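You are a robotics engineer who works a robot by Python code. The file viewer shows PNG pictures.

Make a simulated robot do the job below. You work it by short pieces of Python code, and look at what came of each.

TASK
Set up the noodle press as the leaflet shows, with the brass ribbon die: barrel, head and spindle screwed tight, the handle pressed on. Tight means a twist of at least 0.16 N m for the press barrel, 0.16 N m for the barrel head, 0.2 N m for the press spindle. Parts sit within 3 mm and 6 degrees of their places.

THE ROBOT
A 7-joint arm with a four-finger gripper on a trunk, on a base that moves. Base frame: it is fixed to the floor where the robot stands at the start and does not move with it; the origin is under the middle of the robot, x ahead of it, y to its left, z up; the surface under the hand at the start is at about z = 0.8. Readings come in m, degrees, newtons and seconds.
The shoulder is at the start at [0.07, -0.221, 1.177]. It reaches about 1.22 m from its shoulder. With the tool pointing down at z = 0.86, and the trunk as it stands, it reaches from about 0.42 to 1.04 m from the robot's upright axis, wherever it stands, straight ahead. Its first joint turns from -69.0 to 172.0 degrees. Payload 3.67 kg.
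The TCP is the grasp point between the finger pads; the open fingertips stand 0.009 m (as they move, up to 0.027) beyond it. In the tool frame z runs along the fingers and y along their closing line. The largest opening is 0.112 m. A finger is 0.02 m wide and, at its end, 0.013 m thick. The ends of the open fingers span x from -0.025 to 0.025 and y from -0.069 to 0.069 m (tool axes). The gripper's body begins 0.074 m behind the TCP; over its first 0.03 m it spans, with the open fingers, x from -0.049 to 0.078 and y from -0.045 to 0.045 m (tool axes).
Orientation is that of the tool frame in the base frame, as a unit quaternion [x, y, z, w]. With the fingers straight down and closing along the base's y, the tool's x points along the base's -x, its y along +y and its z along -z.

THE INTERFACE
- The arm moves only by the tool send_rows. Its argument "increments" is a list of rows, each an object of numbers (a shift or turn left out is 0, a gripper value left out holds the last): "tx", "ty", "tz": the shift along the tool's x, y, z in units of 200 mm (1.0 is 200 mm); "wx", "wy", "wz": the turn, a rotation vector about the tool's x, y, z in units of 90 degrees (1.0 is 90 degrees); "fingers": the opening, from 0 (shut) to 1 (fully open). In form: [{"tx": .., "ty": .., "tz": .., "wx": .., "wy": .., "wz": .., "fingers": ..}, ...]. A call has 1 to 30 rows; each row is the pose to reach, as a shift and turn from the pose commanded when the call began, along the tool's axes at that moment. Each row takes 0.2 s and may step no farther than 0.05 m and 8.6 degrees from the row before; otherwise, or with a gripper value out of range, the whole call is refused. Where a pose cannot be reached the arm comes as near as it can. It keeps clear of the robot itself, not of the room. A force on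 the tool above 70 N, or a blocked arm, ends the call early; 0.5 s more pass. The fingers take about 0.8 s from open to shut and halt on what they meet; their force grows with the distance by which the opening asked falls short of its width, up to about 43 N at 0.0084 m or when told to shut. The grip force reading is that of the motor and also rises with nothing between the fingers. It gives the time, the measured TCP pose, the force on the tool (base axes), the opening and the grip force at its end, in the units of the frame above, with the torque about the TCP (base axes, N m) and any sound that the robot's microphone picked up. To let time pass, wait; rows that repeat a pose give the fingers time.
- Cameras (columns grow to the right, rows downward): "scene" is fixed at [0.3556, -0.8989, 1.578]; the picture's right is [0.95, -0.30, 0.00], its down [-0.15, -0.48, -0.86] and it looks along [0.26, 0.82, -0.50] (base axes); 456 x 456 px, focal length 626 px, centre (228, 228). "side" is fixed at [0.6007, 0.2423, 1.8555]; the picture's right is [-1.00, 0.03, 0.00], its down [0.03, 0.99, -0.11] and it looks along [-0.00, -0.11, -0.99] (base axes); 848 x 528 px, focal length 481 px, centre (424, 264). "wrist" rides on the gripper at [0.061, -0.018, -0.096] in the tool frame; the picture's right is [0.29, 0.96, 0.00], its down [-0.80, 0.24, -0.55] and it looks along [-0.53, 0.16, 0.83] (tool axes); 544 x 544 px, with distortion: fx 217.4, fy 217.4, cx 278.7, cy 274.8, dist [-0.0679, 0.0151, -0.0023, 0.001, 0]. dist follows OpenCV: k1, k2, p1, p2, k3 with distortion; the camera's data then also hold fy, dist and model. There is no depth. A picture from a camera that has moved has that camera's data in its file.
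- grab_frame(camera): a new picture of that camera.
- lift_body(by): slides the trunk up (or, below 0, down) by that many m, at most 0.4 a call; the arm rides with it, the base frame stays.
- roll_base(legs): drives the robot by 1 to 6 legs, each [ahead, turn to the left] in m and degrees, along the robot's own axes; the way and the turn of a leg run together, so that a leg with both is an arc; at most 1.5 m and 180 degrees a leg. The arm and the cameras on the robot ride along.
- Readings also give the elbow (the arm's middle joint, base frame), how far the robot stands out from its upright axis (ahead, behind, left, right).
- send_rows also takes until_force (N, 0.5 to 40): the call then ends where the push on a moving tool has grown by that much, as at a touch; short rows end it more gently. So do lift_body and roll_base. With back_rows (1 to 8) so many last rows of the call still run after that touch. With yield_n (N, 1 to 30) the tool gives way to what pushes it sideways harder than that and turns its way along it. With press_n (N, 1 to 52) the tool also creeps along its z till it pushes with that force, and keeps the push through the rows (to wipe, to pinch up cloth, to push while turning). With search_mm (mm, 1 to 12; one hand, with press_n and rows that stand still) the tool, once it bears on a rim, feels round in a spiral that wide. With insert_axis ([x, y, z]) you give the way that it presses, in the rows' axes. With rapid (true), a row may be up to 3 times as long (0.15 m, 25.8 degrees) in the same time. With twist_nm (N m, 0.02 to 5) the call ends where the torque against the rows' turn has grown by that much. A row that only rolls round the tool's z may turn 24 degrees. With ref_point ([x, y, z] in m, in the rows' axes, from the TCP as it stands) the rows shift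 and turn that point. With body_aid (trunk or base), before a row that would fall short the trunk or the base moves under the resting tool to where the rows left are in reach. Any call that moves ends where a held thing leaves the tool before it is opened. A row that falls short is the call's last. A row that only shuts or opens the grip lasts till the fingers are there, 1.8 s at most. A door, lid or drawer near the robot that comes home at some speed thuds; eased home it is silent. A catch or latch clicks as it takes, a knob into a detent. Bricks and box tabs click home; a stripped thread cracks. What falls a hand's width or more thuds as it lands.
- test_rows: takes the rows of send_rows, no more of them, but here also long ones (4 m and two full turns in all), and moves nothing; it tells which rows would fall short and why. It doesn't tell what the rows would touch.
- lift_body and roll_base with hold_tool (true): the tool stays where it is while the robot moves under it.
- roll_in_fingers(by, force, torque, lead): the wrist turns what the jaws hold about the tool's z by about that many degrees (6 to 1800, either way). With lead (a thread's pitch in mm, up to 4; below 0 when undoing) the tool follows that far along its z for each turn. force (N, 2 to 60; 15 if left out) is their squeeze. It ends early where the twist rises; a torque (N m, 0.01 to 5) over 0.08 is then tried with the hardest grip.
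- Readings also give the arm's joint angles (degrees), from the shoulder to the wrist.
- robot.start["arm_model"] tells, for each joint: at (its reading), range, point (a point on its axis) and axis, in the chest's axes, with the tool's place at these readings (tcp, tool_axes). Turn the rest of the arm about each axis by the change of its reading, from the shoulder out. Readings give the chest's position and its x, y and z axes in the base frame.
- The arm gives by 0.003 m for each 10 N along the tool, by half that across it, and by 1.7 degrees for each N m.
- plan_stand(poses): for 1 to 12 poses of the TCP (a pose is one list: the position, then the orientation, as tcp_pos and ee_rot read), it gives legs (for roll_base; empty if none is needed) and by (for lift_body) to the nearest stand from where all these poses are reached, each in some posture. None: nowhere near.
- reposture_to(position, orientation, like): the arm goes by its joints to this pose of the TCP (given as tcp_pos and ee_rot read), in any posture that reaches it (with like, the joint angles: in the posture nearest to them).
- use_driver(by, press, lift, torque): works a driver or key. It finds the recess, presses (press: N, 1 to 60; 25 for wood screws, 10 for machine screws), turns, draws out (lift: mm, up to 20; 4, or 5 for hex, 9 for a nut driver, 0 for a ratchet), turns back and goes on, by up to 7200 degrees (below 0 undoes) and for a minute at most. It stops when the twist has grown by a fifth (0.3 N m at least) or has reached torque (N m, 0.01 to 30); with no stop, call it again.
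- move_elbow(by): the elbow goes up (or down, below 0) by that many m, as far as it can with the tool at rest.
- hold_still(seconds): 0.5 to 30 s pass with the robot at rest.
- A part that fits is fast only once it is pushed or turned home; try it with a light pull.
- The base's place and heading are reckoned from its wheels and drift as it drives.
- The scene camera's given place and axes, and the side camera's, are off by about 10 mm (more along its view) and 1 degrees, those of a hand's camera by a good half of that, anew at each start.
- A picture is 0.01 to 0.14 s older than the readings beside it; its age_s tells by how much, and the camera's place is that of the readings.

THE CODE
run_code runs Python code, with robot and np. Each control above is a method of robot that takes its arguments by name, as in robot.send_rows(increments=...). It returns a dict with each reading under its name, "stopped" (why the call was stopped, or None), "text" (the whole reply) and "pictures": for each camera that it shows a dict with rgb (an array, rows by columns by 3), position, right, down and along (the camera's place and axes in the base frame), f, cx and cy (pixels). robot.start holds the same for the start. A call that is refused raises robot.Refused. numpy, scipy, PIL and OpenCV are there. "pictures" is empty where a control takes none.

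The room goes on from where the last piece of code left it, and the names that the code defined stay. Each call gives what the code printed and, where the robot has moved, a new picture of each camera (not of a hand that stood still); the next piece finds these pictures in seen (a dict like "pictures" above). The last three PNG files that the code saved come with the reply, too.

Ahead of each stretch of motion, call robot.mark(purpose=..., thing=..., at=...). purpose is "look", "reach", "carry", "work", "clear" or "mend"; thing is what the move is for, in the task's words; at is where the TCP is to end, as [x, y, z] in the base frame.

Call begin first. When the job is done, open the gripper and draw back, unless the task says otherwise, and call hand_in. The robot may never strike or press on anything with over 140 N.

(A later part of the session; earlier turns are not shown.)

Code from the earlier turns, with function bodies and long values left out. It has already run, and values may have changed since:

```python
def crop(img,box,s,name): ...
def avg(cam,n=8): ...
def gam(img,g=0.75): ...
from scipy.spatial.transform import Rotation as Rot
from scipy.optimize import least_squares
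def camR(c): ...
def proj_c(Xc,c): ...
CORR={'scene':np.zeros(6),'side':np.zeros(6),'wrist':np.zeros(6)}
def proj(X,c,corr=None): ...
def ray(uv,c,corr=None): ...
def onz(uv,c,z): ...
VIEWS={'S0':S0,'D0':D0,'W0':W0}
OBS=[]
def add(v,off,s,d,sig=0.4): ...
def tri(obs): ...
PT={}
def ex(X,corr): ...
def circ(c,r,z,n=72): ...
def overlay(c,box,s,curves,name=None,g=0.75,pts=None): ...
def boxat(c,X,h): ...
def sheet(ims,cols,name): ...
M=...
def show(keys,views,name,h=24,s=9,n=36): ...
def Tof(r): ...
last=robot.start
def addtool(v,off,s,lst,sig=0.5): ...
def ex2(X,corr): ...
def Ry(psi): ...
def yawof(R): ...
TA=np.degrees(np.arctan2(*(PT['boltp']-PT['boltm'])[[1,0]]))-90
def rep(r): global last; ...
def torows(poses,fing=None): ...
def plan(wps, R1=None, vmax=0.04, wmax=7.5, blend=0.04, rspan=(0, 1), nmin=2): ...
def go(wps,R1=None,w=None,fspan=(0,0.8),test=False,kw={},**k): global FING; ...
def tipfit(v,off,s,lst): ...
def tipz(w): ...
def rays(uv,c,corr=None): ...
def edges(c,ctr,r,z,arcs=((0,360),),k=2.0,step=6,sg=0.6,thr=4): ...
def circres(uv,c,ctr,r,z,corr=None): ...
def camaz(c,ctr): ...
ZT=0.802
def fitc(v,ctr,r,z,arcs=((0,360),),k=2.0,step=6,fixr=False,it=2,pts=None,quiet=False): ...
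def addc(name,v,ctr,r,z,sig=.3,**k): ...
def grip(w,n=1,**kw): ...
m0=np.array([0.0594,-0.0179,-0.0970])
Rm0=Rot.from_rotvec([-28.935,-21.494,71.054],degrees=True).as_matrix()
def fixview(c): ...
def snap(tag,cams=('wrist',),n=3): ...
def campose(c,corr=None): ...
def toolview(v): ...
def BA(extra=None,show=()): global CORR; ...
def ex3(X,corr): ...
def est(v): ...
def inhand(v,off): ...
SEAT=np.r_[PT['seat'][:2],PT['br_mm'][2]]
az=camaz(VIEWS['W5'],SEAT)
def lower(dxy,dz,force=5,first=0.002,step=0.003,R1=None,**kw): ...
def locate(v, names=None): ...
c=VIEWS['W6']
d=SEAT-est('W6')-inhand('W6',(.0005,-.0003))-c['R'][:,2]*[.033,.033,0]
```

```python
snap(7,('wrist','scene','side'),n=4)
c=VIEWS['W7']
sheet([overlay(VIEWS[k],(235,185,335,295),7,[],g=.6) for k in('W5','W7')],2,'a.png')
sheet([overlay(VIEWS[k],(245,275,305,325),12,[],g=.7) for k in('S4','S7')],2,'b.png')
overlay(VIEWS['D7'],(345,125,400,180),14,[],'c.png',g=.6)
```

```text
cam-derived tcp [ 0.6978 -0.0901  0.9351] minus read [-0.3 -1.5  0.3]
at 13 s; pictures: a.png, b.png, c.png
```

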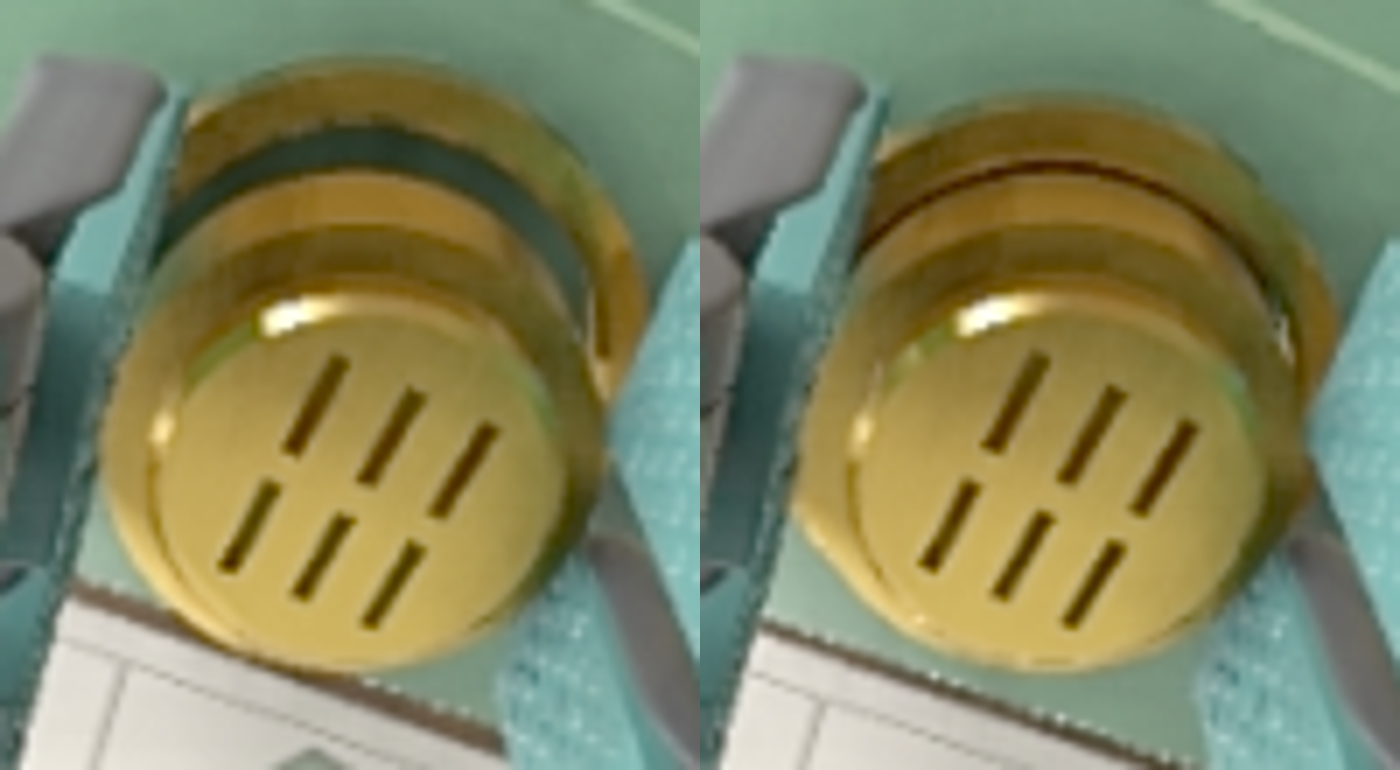

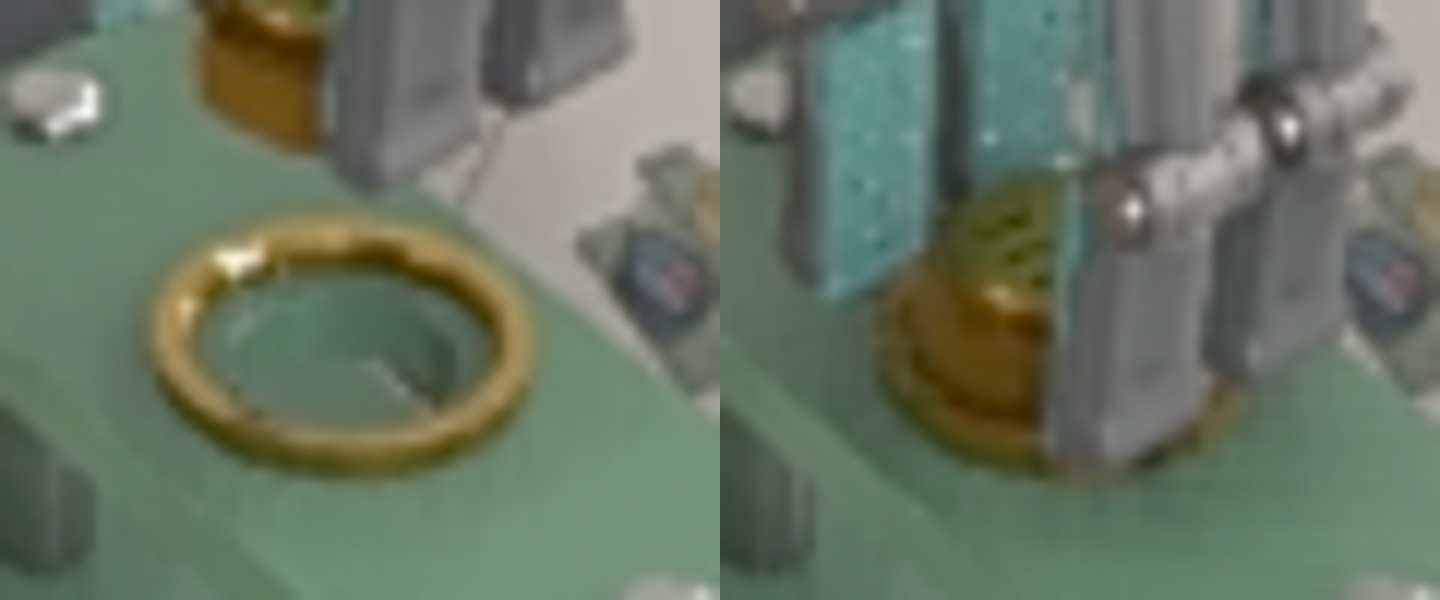

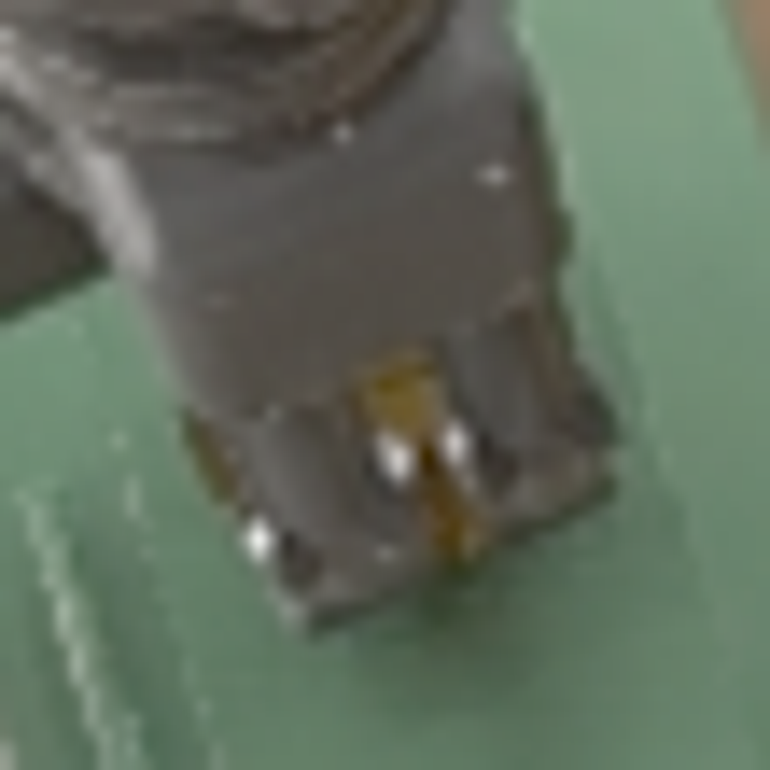

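```python
robot.mark(purpose='work',thing='brass ribbon die',at=[SEAT[0],SEAT[1],0.929])
rep(robot.send_rows(increments=[{'tz':0.0}]*3,press_n=9,search_mm=2.5))
snap(8,('wrist','scene'))
c=VIEWS['W8']
overlay(c,(120,90,440,330),5,[circ(SEAT,.027,.895),circ(SEAT,.0225,.899)],'a.png',pts=[PT[k] for k in('br_mm','br_mp','br_pm','boltm','ba_mp')],g=.85)
crop(gam(VIEWS['S8']['rgb']),(235,255,315,335),10,'c.png')
```

```text
t 30.2 tcp [0.6982, -0.0902, 0.9305] yaw 23.7 tilt [1.21 0.37] F [-1.7, 2.6, 5.2] T [0.21, 0.0, -0.04] w 0.044 gf 34.5 stopped None J [128.2, 21.7, 36.2, 109.7, -61.3, -47.4, 36.0]
  | mean force: [-0.05, -0.52, 4.92] | joints allow a turn about the tool's z of: [190.0, -210.0] | the tool went since the first touch: [-0.0012, -0.0014, -0.0002]
cam-derived tcp [ 0.697  -0.0915  0.9306] minus read [-1.2 -1.3  0.1]
at 30 s; pictures: scene, wrist, side, a.png, c.png
```

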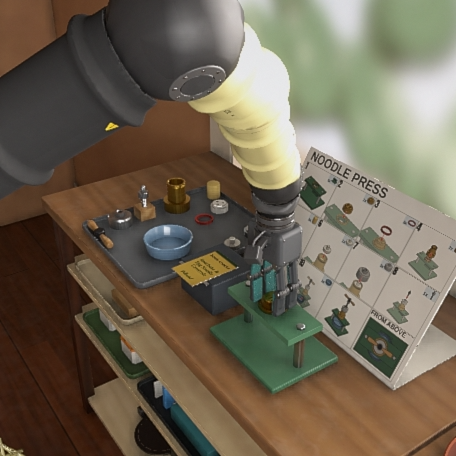

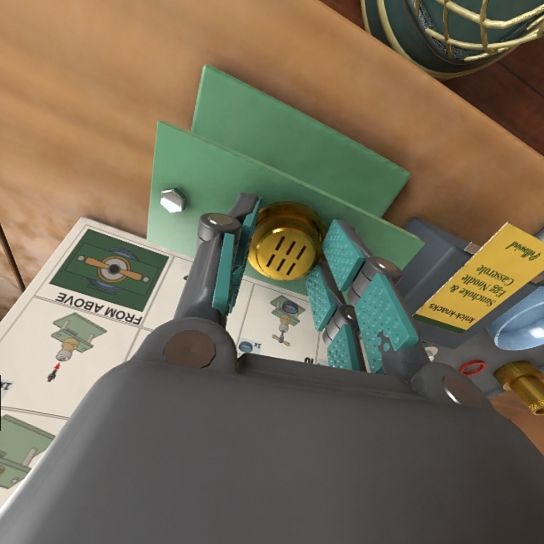

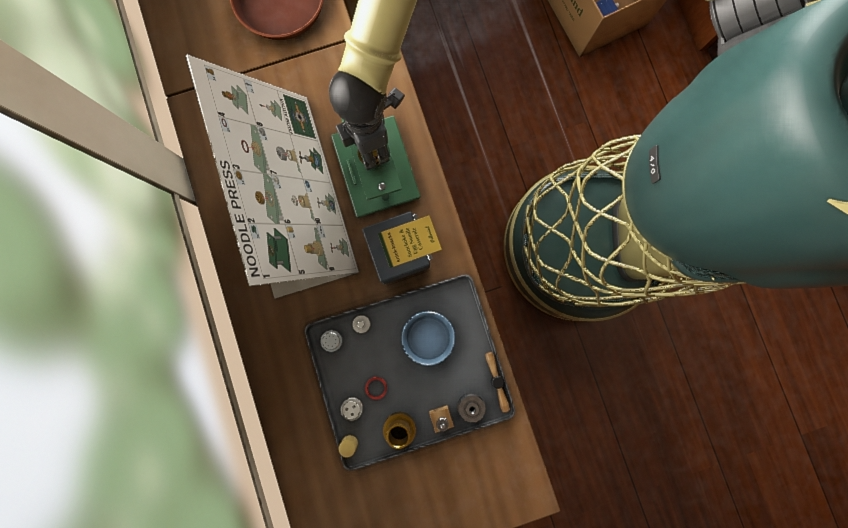

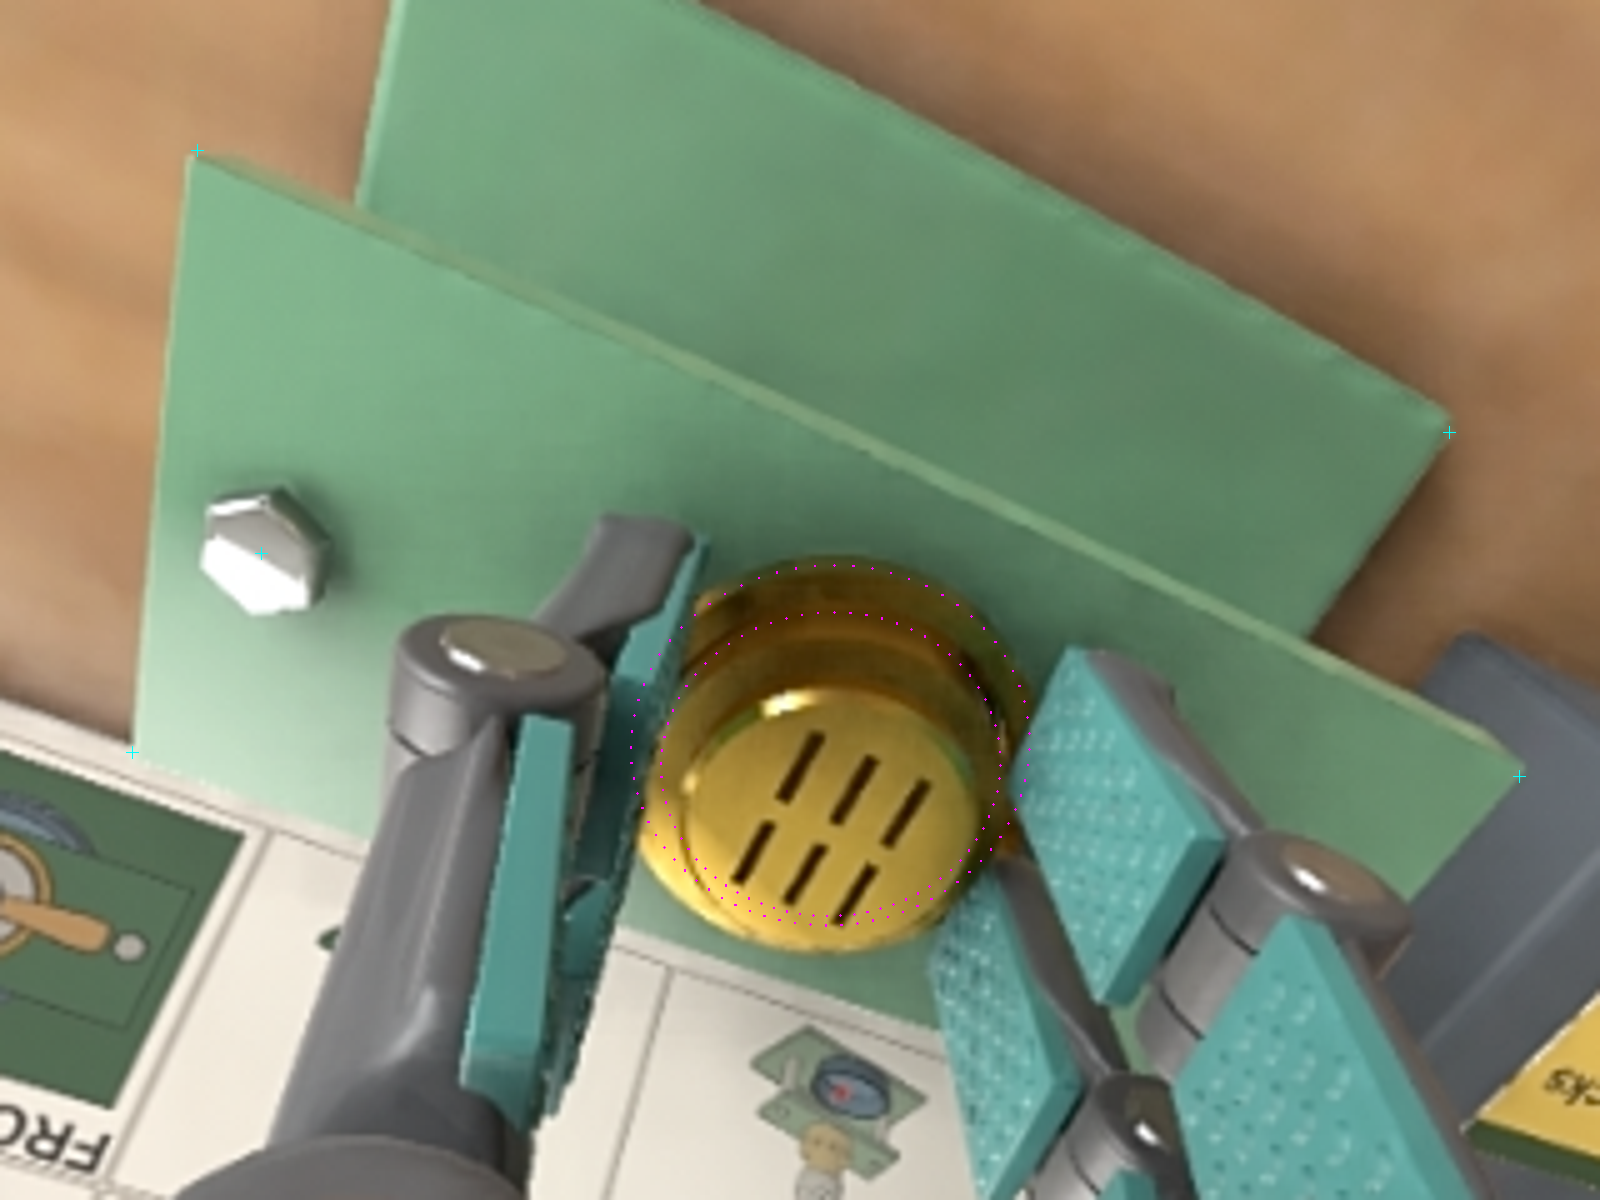

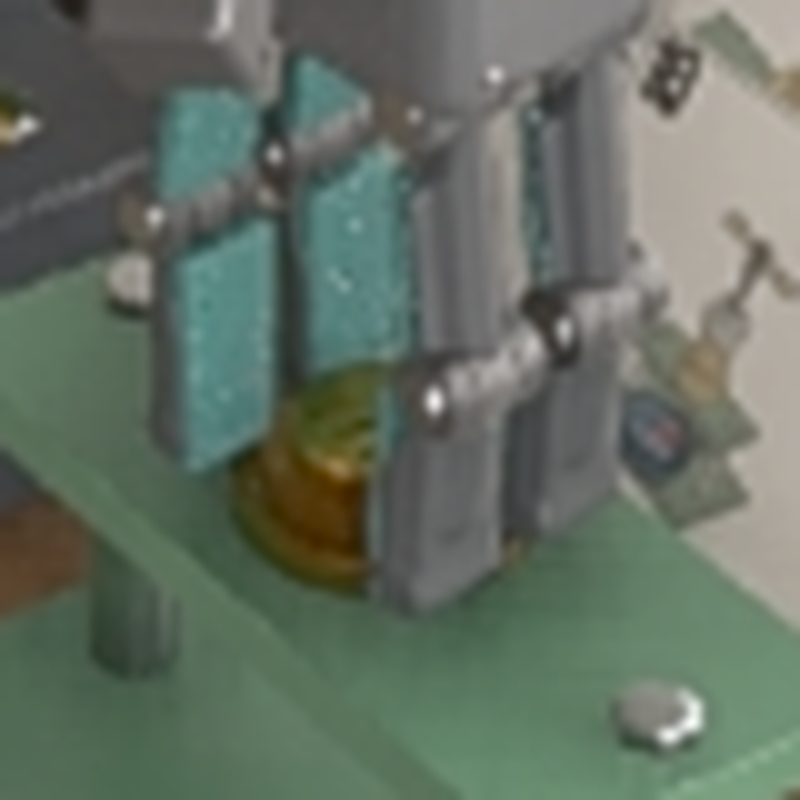

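```python
CMD=None
def base():
    return CMD if CMD is not None else Tof(last)
def torows(poses,fing=None):
    p,R=base(); rows=[]
    for i,(q,Q) in enumerate(poses):
        t=R.T@(np.array(q)-p)/0.2; w=Rot.from_matrix(R.T@Q).as_rotvec()/(np.pi/2)
        row=dict(tx=t[0],ty=t[1],tz=t[2],wx=w[0],wy=w[1],wz=w[2])
        if fing is not None and fing[i] is not None: row['fingers']=float(np.clip(fing[i],0,1))
        rows.append({k:float(v) for k,v in row.items()})
    return rows
def measured():
    c=robot.grab_frame(camera='wrist')['pictures']['wrist']; R=camR(c)@Rm0.T
    return np.array(c['position'])-R@m0,R
def settle(pred=None,g=0.4):
    global CMD
    p,R=measured()
    if pred is None: CMD=(p,R)
    else:
        e=Rot.from_matrix(R@pred[1].T).as_rotvec()
        print('  track err mm',np.round((p-pred[0])*1e3,1),'deg',np.round(np.degrees(e),2))
        CMD=(pred[0]+g*(p-pred[0]),Rot.from_rotvec(g*e).as_matrix()@pred[1])
def plan(wps,R1=None,vmax=0.04,wmax=7.5,blend=0.04,rspan=(0,1),nmin=2):
    p,R=base(); R1=R if R1 is None else R1
    P=[p]+[np.array(w,float) for w in wps]; pts=[P[0]]
    bl=blend if np.ndim(blend) else [blend]*len(P)
    for i in range(1,len(P)-1):
        a,b,c=P[i-1],P[i],P[i+1]; la=np.linalg.norm(b-a); lc=np.linalg.norm(c-b)
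        ra=min(bl[i-1],la*(.7 if i==1 else .5)); rc=min(bl[i-1],lc*(.7 if i==len(P)-2 else .5))
        s=b+(a-b)/la*ra; e=b+(c-b)/lc*rc
        pts+=[(1-t)**2*s+2*t*(1-t)*b+t*t*e for t in np.linspace(0,1,12)]
    pts.append(P[-1]); pts=np.array(pts)
    L=np.r_[0,np.cumsum(np.linalg.norm(np.diff(pts,axis=0),axis=1)+1e-9)]
    rv=Rot.from_matrix(R.T@R1).as_rotvec(); ang=np.degrees(np.linalg.norm(rv))
    for n in range(nmin,200):
        k=np.arange(n)+.5; v=np.minimum(1,np.minimum(k,n-k)/3.0); s=np.cumsum(v)/v.sum()
        a=np.clip((s-rspan[0])/(rspan[1]-rspan[0]),0,1)
        if np.diff(np.r_[0,s]).max()*L[-1]<=vmax and np.diff(np.r_[0,a]).max()*ang<=wmax: break
    return [(np.array([np.interp(si*L[-1],L,pts[:,j]) for j in range(3)]),R@Rot.from_rotvec(rv*ai).as_matrix()) for si,ai in zip(s,a)],s
def go(wps,R1=None,w=None,fspan=(0,0.8),test=False,kw={},**k):
    poses,s=plan(wps,R1,**k); fing=None
    if w is not None:
        f1=w/0.112; f0=min(1,last['grip_width']/0.112)
        fing=[None if si<fspan[0] else f0+(f1-f0)*min(1,(si-fspan[0])/(fspan[1]-fspan[0])) for si in s]
    assert len(poses)<=30,len(poses)
    rows=torows(poses,fing)
    if test: print(robot.test_rows(increments=rows)['text']); return
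    r=rep(robot.send_rows(increments=rows,**kw)); settle(None if r['stopped'] else poses[-1]); return r
def lower(dxy,dz,force=5,first=0.002,step=0.003,R1=None,**kw):
    p,R=base(); R1=R if R1 is None else R1
    zs=[first]+list(np.arange(first+step,dz-1e-4,step))+[dz]
    poses=[(p+[dxy[0],dxy[1],-z],R1) for z in zs]
    r=rep(robot.send_rows(increments=torows(poses),until_force=force,**kw)); settle(None if r['stopped'] else poses[-1]); return r
p,_=Tof(last)
robot.mark(purpose='clear',thing='brass ribbon die',at=[p[0],p[1],0.99])
grip(0.060); settle()
g=PT['ring']; p,_=base()
robot.mark(purpose='reach',thing='red gasket',at=[g[0],g[1],0.831])
go([[p[0],p[1],0.995],[0.672,0.13,0.995],[g[0],g[1],0.965],[g[0],g[1],0.868]],Ry(TA),blend=0.07,rspan=(0.1,0.8))
snap(9,('wrist','scene','side'))
M['ring']=[(.0235,ZT+.004),(.018,ZT+.004)]
show(['ring'],['W9'],'a.png',h=50,s=9,n=72)
sheet([overlay(VIEWS['S9'],(245,275,305,325),12,[circ(SEAT,.0222,SEAT[2]+.015,36),circ(SEAT,.018,SEAT[2]+.0195,36)],g=.7)],1,'b.png')
```

```text
t 31.1 tcp [0.6974, -0.0919, 0.9303] yaw 23.9 tilt [1.16 0.6 ] F [0.0, 0.1, 0.6] T [0.0, -0.01, -0.02] w 0.0596 gf 0.1 stopped None J [128.1, 21.8, 36.2, 109.7, -61.2, -47.4, 35.7]
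  | mean force: [-0.25, 0.62, -1.14] | joints allow a turn about the tool's z of: [190.0, -210.0]
t 35.4 tcp [0.714, 0.3984, 0.8649] yaw 15.4 tilt [ 0.26 -0.2 ] F [0.1, 0.5, 0.2] T [-0.01, -0.01, 0.0] w 0.0596 gf 0.1 stopped None J [103.5, -20.6, 56.7, 61.1, -58.2, -65.2, 55.4]
  | joints allow a turn about the tool's z of: [120.0, -230.0]
  track err mm [ 9.3 -0.9 -3.6] deg [-0.29 -0.21 -1.07]
cam-derived tcp [0.7146 0.3974 0.8644] minus read [ 0.6 -1.  -0.5]
at 35 s; pictures: scene, wrist, side, a.png, b.png
```

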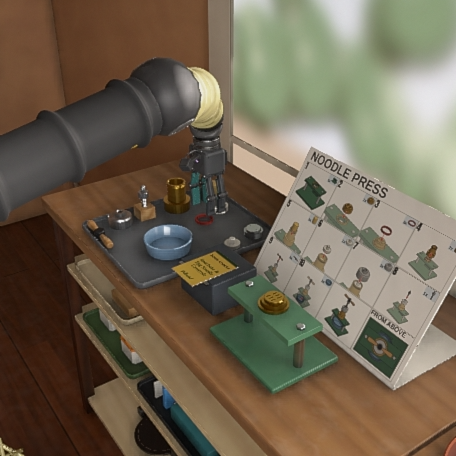

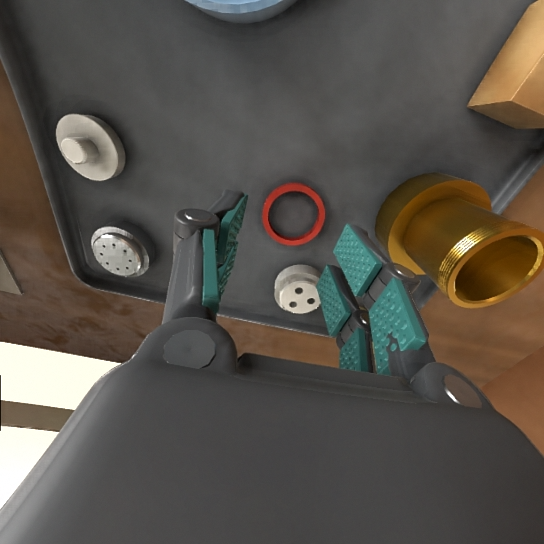

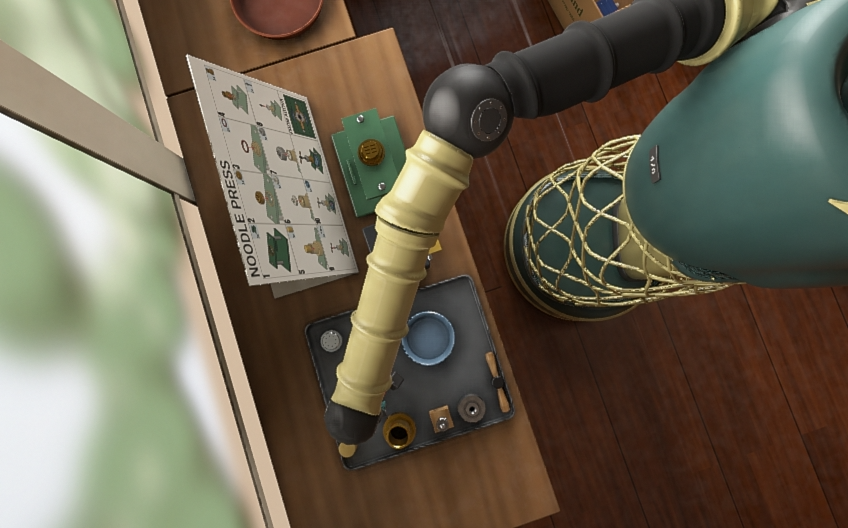

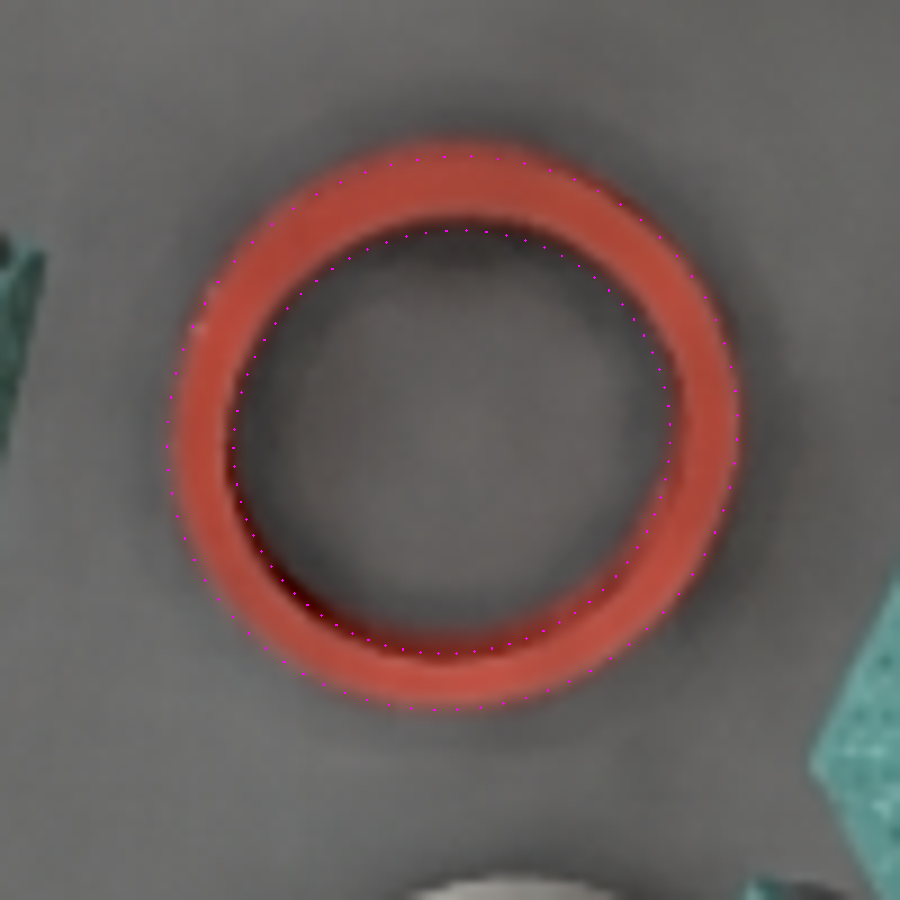

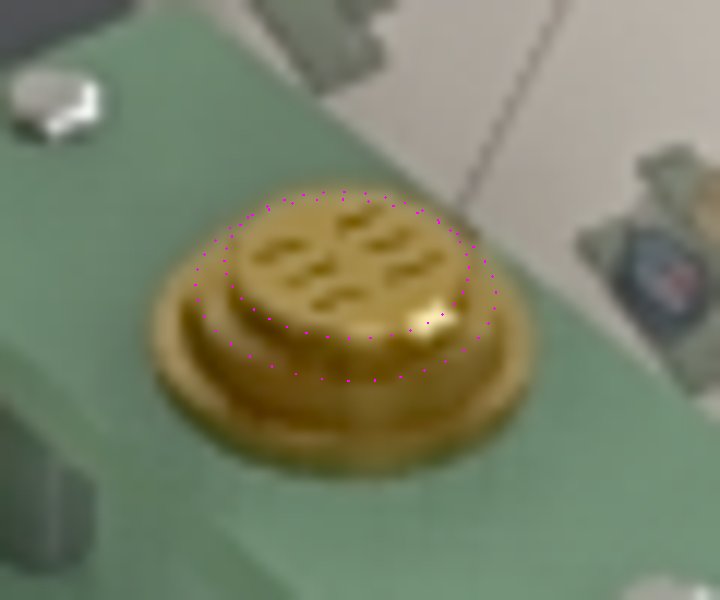

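```python
settle()
c=VIEWS['W9']; az=camaz(c,PT['ring'])
for z in(.8068,.8078,.8088):
    fitc('W9',PT['ring'],.0235,z,arcs=((az+100,az+260),)); fitc('W9',PT['ring'],.0185,z,arcs=((az-80,az+80),))
fitc('W9',PT['ring'],.0235,.8028,arcs=((az-70,az+70),)); fitc('W9',PT['ring'],.0185,.8028,arcs=((az+110,az+250),))
addc('btop','W9',PT['btop'],.0192,PT['btop'][2],k=3)
ims=[overlay(c,(45,100,165,290),6,[],pts=[PT['knob'],PT['gdie']]),overlay(c,(364,150,544,340),6,[circ(PT['btop'],.0192,PT['btop'][2]),circ(PT['btop'],.0335,.829),circ(PT['btop'],.0335,.8028)])]
ims[0].save('a.png'); ims[1].save('b.png')
overlay(c,(265,255,335,325),8,[],'c.png',pts=[PT['sdie']])
```

```text
W9 ctr [0.7048 0.3983] r 0.0231 z 0.8068 n 27 med 0.09
W9 ctr [0.7048 0.3983] r 0.0188 z 0.8068 n 27 med 0.07
W9 ctr [0.7045 0.3981] r 0.0230 z 0.8078 n 27 med 0.10
W9 ctr [0.7045 0.3981] r 0.0187 z 0.8078 n 27 med 0.08
W9 ctr [0.7042 0.3979] r 0.0228 z 0.8088 n 27 med 0.06
W9 ctr [0.7042 0.3979] r 0.0186 z 0.8088 n 27 med 0.08
W9 ctr [0.7044 0.3976] r 0.0226 z 0.8028 n 24 med 0.17
W9 ctr [0.7077 0.3995] r 0.0176 z 0.8028 n 19 med 0.21
W9 ctr [0.6551 0.4831] r 0.0192 z 0.8760 n 55 med 0.09
at 35 s; pictures: a.png, b.png, c.png
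```

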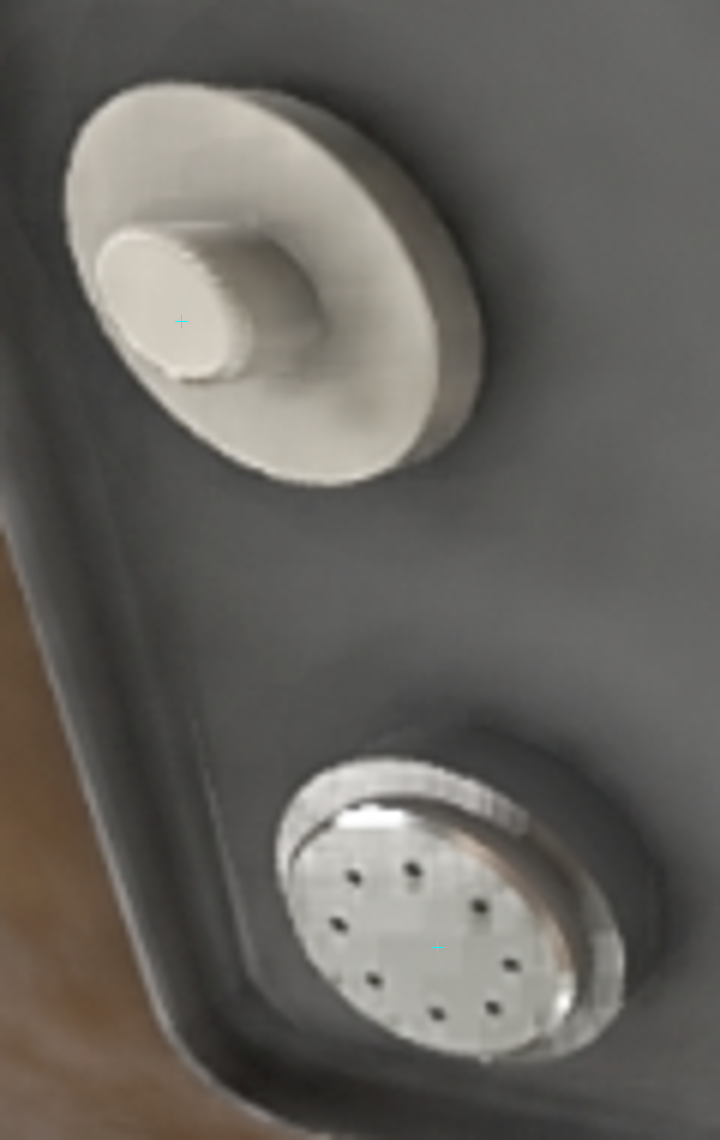

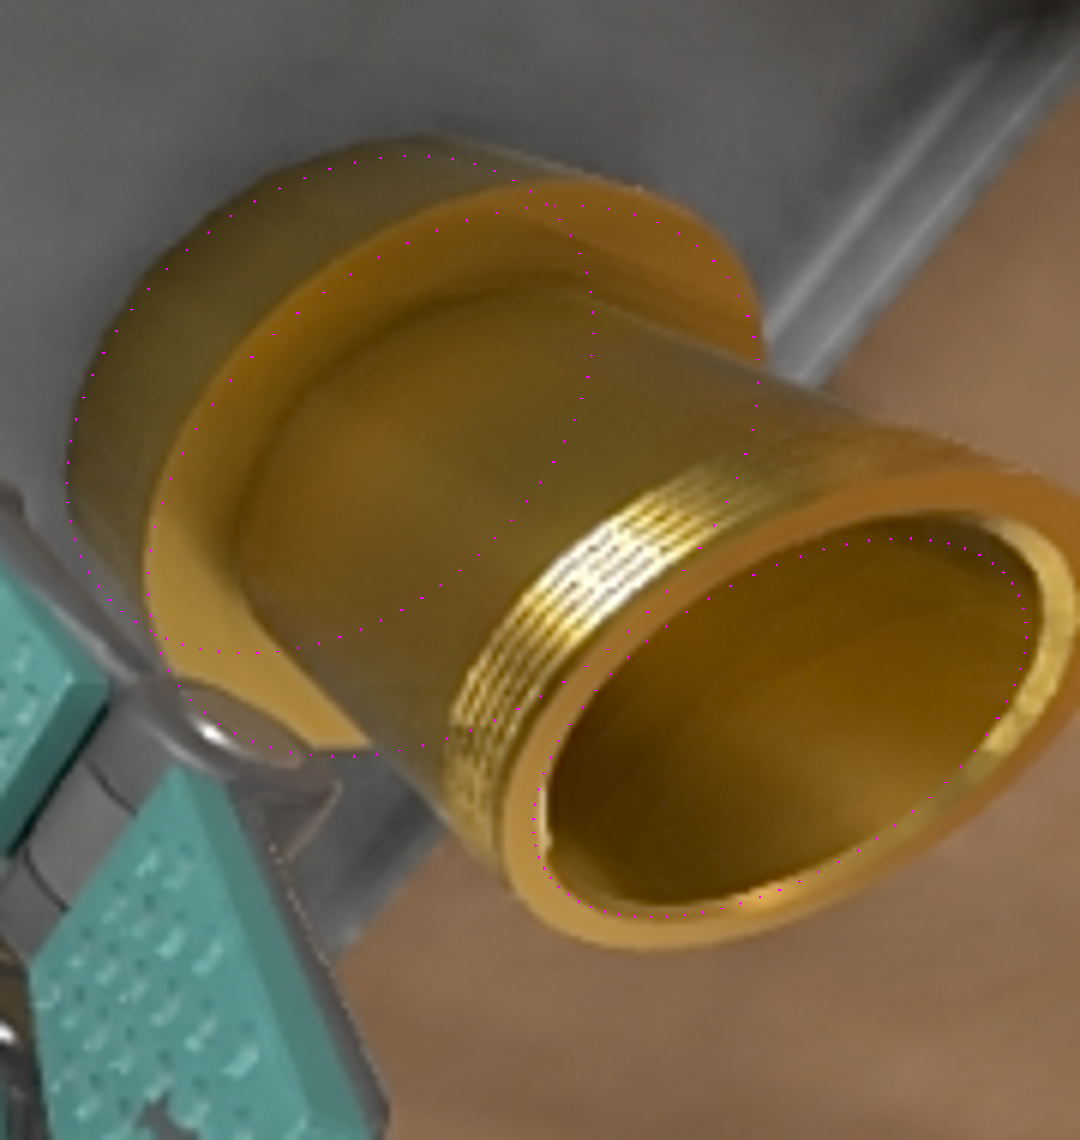

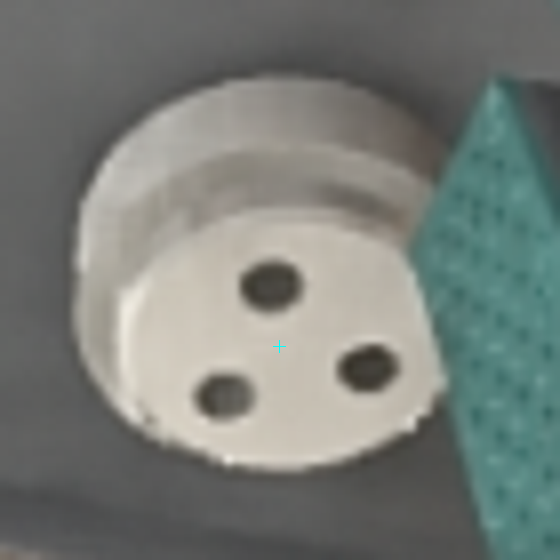

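```python
add('W9',(45,100),6,dict(knob=(163,303),gdie=(424,940)),0.4); add('W9',(265,255),8,dict(sdie=(287,351)),0.4)
OBS.append(('W9','ring',proj([.7044,.3980,.8080],VIEWS['W9'])[0]*0+proj([.7043,.3980,.8062],VIEWS['W9'])[0],1.0))
for v in('W1','W9'):
    az=camaz(VIEWS[v],PT['btop'])
    fitc(v,PT['btop'],.0232,PT['btop'][2],arcs=((az-120,az-60),(az+60,az+150)),k=3)
    fitc(v,PT['btop'],.0335,.829,arcs=((az-120,az+120),),k=3)
az=camaz(VIEWS['W9'],PT['btop'])
addc('btop','W9',(.6551,.4831),.02,PT['btop'][2],k=2,arcs=((az-80,az+80),),sig=1.0)
OBS[:]=[(o[0],o[1],o[2],1.0) if (o[0],o[1])==('W1','btop') else o for o in OBS]
BA(ex3,('ring','knob','gdie','sdie','btop','dough','head','spin','hub','bowl','seat'))
az=camaz(VIEWS['W9'],PT['ring'])
for z in(.8078,.8088,.8098):
    fitc('W9',PT['ring'],.023,z,arcs=((az+100,az+260),)); fitc('W9',PT['ring'],.0187,z,arcs=((az-80,az+80),))
print(est('W9'))
```

```text
W1 ctr [0.6658 0.484 ] r 0.0148 z 0.8760 n 11 med 0.12
W1 ctr [0.6571 0.4819] r 0.0338 z 0.8290 n 39 med 0.08
W9 ctr [0.6567 0.4852] r 0.0224 z 0.8760 n 21 med 0.14
W9 ctr [0.6554 0.4819] r 0.0338 z 0.8290 n 36 med 0.11
W9 ctr [0.6549 0.4845] r 0.0204 z 0.8760 n 27 med 0.14
scene [  4.6   6.4 -18.3] [-0.17 -0.05  0.05]
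side [-0.5 -0.2 -1.6] [-0.16  0.09 -0.48]
wrist [-4.5 -0.1 -1.9] [-0.62 -0.19  0.43]
W0 [ 0.1 -0.5  0.6] [-0.06 -0.1  -0.07]
W1 [ 0.2 -0.4  0.8] [ 0.01 -0.04  0.01]
W2 [-0.8  0.  -0.3] [-0.01  0.06  0.01]
W4 [ 0.2  0.7 -0.1] [ 0.09  0.01 -0.05]
W5 [-0.2 -0.2  0.3] [-0.   -0.01 -0.05]
W6 [ 0.2  0.3 -0.3] [0.04 0.02 0.02]
W9 [ 0.7  0.2 -0.4] [ 0.   -0.02  0.01]
bowl [0.591  0.2936 0.8354] sd [0.9 1.2 1.7] [('S0', 0.0), ('D0', 0.0)]
btop [0.6559 0.4831 0.8768] sd [0.6 1.1 0.9] [('W1', 0.8), ('S1', 0.2), ('D1', 0.2), ('W4', 0.2), ('W9', 0.5)]
dough [0.7622 0.5119 0.844 ] sd [1.1 1.6 2.1] [('S0', 0.1), ('D0', 0.0)]
gdie [0.7981 0.295  0.8222] sd [0.8 0.6 0.9] [('S0', 0.3), ('D0', 0.4), ('W0', 0.4), ('W9', 0.1)]
head [0.5041 0.4409 0.8403] sd [0.8 1.5 1.7] [('S0', 0.2), ('D0', 0.2), ('W0', 0.0)]
hub [0.4456 0.3904 0.824 ] sd [0.8 1.4 1.8] [('S0', 0.3), ('D0', 0.2), ('W0', 0.3)]
knob [0.7337 0.2616 0.8248] sd [0.6 0.5 0.9] [('S0', 0.2), ('D0', 0.4), ('W0', 0.3), ('W1', 0.1), ('W9', 0.1)]
ring [0.7046 0.3979 0.8072] sd [0.7 0.9 1.2] [('S0', 0.3), ('D0', 0.2), ('W4', 0.3), ('W9', 0.1)]
sdie [0.7568 0.4393 0.8223] sd [0.8 0.9 1. ] [('S0', 0.4), ('D0', 0.3), ('W9', 0.1)]
seat [ 0.699  -0.0898  0.9   ] sd [0.5 0.5 1.3] [('S0', 0.2), ('D0', 0.5)]
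spin [0.5686 0.4629 0.8875] sd [0.8 1.5 1.5] [('S0', 0.3), ('D0', 0.2), ('W0', 0.0)]
W9 ctr [0.7052 0.3982] r 0.0229 z 0.8078 n 27 med 0.09
W9 ctr [0.7051 0.3982] r 0.0186 z 0.8078 n 27 med 0.09
W9 ctr [0.7049 0.398 ] r 0.0228 z 0.8088 n 27 med 0.09
W9 ctr [0.7049 0.3979] r 0.0185 z 0.8088 n 27 med 0.10
W9 ctr [0.7047 0.3978] r 0.0226 z 0.8098 n 27 med 0.10
W9 ctr [0.7046 0.3977] r 0.0184 z 0.8098 n 27 med 0.09
[0.71530676 0.39762813 0.86397839]
at 35 s; pictures: none, as the robot has not moved
```

```python
tgt=[0.7044,0.3979,0.8312]
go([[tgt[0],tgt[1],0.85],tgt],Ry(TA),vmax=0.012,blend=0.008)
snap(10)
t=toolview('W10')
for z in(-.021,-.0225,-.024):
    fitc(t,(0,0),.0228,z,arcs=((-60,70),),k=3); fitc(t,(0,0),.0185,z,arcs=((120,270),),k=3)
crop(gam(VIEWS['W10']['rgb'],.85),(200,160,380,320),6,'a.png')
```

```text
t 36.9 tcp [0.7064, 0.3985, 0.8306] yaw 16.3 tilt [-0.23 -0.03] F [-0.1, 0.1, 0.3] T [0.01, 0.02, 0.0] w 0.0596 gf 0.0 stopped None J [101.7, -21.3, 54.9, 61.4, -58.4, -62.9, 55.0]
  | joints allow a turn about the tool's z of: [120.0, -230.0]
  track err mm [ 2.  -0.7  0.3] deg [-0.09  0.2  -0.14]
cam-derived tcp [0.7064 0.3972 0.8315] minus read [ 0.  -1.3  0.9]
TW10 ctr [-0.0013  0.0008] r 0.0228 z -0.0210 n 22 med 0.06
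TW10 ctr [-0.0015  0.0007] r 0.0184 z -0.0210 n 25 med 0.04
TW10 ctr [-0.0005  0.0011] r 0.0230 z -0.0225 n 22 med 0.05
TW10 ctr [-0.0008  0.001 ] r 0.0186 z -0.0225 n 25 med 0.02
TW10 ctr [0.0002 0.0014] r 0.0233 z -0.0240 n 22 med 0.04
TW10 ctr [-0.0001  0.0013] r 0.0188 z -0.0240 n 25 med 0.04
at 37 s; pictures: scene, wrist, side, a.png
```

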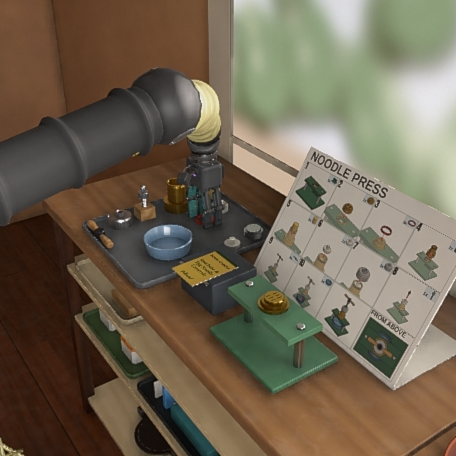

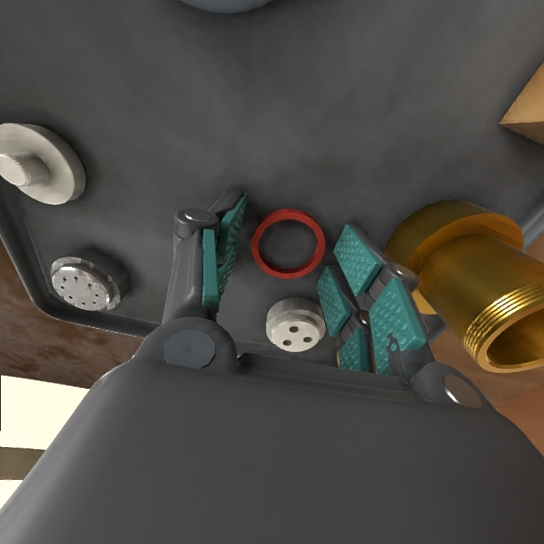

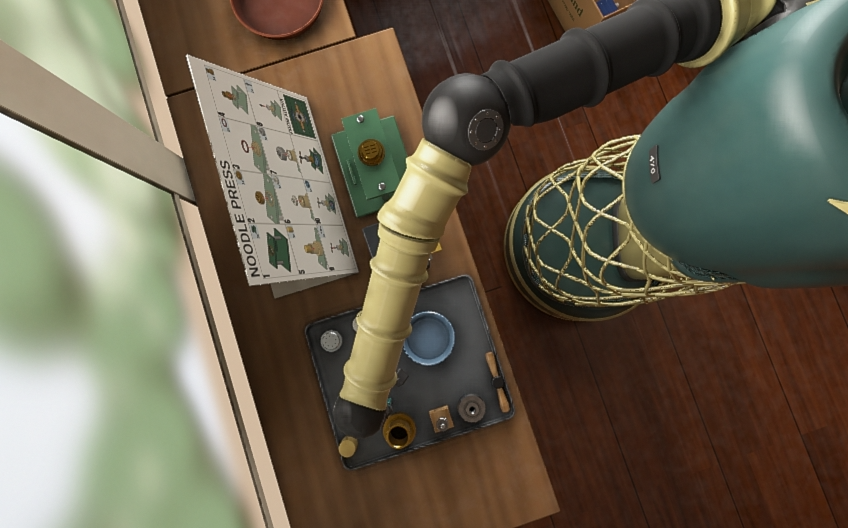

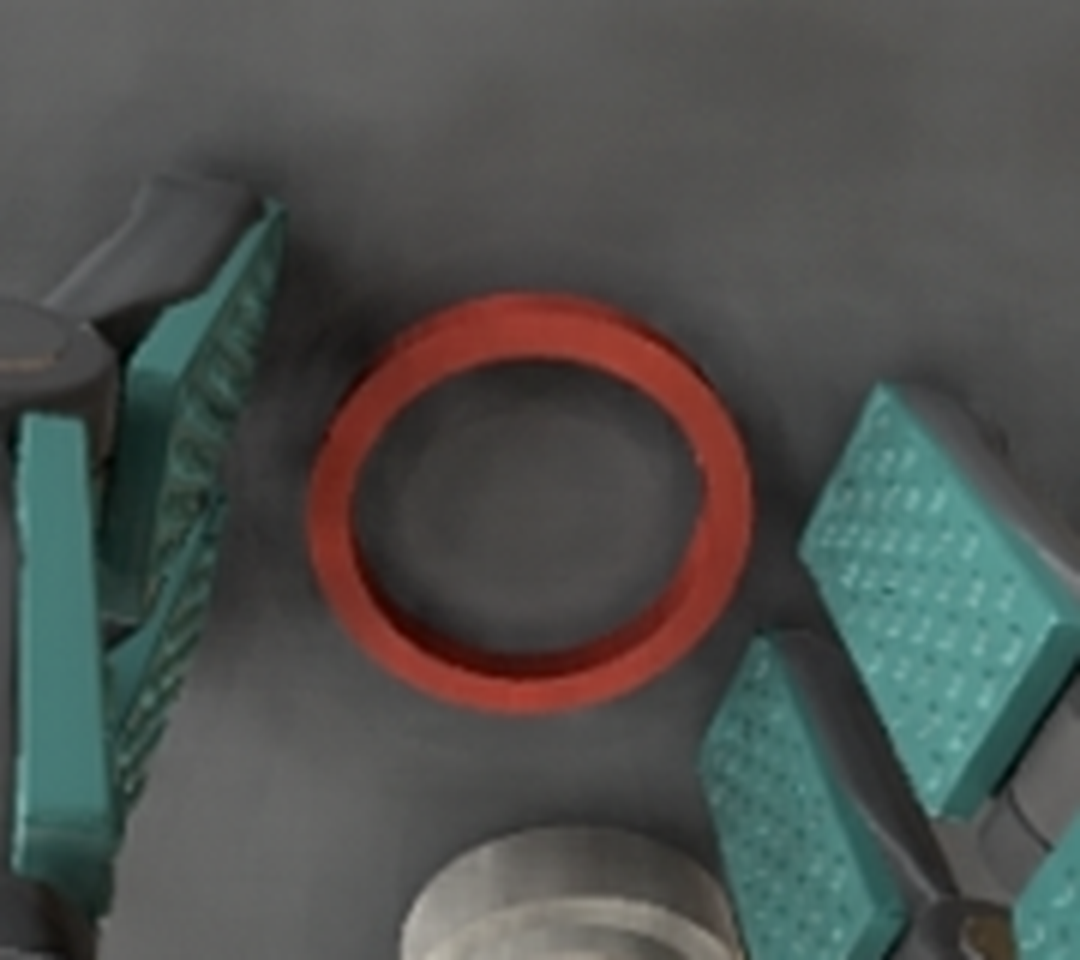

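```python
grip(0.042)
assert 0.043<last['grip_width']<0.048
p,_=base()
robot.mark(purpose='carry',thing='red gasket',at=[SEAT[0],SEAT[1],0.937])
go([[p[0],p[1],0.97],[0.672,0.13,1.0],[SEAT[0],SEAT[1],1.01],[SEAT[0],SEAT[1],0.952]],Ry(TA),blend=[0.07,0.08,0.04])
snap(11,('wrist','scene'))
c=VIEWS['W11']
overlay(c,(120,90,440,330),5,[circ(SEAT,.0175,.914)],'a.png',pts=[PT[k] for k in('br_mm','br_mp','br_pm','boltm','ba_mp')],g=.85)
t=toolview('W11')
for z in(-.021,-.0225):
    fitc(t,(-.001,0),.0228,z,arcs=((-60,60),),k=3); fitc(t,(-.001,0),.0185,z,arcs=((120,270),),k=3)
```

```text
t 37.4 tcp [0.7057, 0.3979, 0.8321] yaw 16.4 tilt [-0.11 -0.02] F [-1.3, -0.1, 4.5] T [0.0, -0.05, 0.04] w 0.044 gf 8.5 stopped None J [101.8, -21.3, 55.0, 61.5, -58.4, -62.9, 55.0]
  | mean force: [-0.48, 0.51, 3.0] | joints allow a turn about the tool's z of: [120.0, -230.0]
t 42.3 tcp [0.6973, -0.0877, 0.9506] yaw 16.2 tilt [0. 0.] F [-1.2, 0.0, -0.5] T [0.02, 0.01, 0.01] w 0.044 gf 8.4 stopped None J [122.5, 28.6, 47.3, 109.0, -68.0, -58.9, 47.0]
  | joints allow a turn about the tool's z of: [190.0, -220.0]
  track err mm [-1.   1.3 -1.4] deg [-0.02  0.02 -0.16]
cam-derived tcp [ 0.6982 -0.0886  0.9506] minus read [ 0.9 -0.9 -0. ]
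TW11 ctr [0.002  0.0007] r 0.0198 z -0.0210 n 9 med 0.35
TW11 ctr [-0.0017 -0.0004] r 0.0184 z -0.0210 n 24 med 0.13
TW11 ctr [ 0.0033 -0.0004] r 0.0187 z -0.0225 n 14 med 0.23
TW11 ctr [-0.001  -0.0002] r 0.0187 z -0.0225 n 24 med 0.12
at 42 s; pictures: scene, wrist, side, a.png
```

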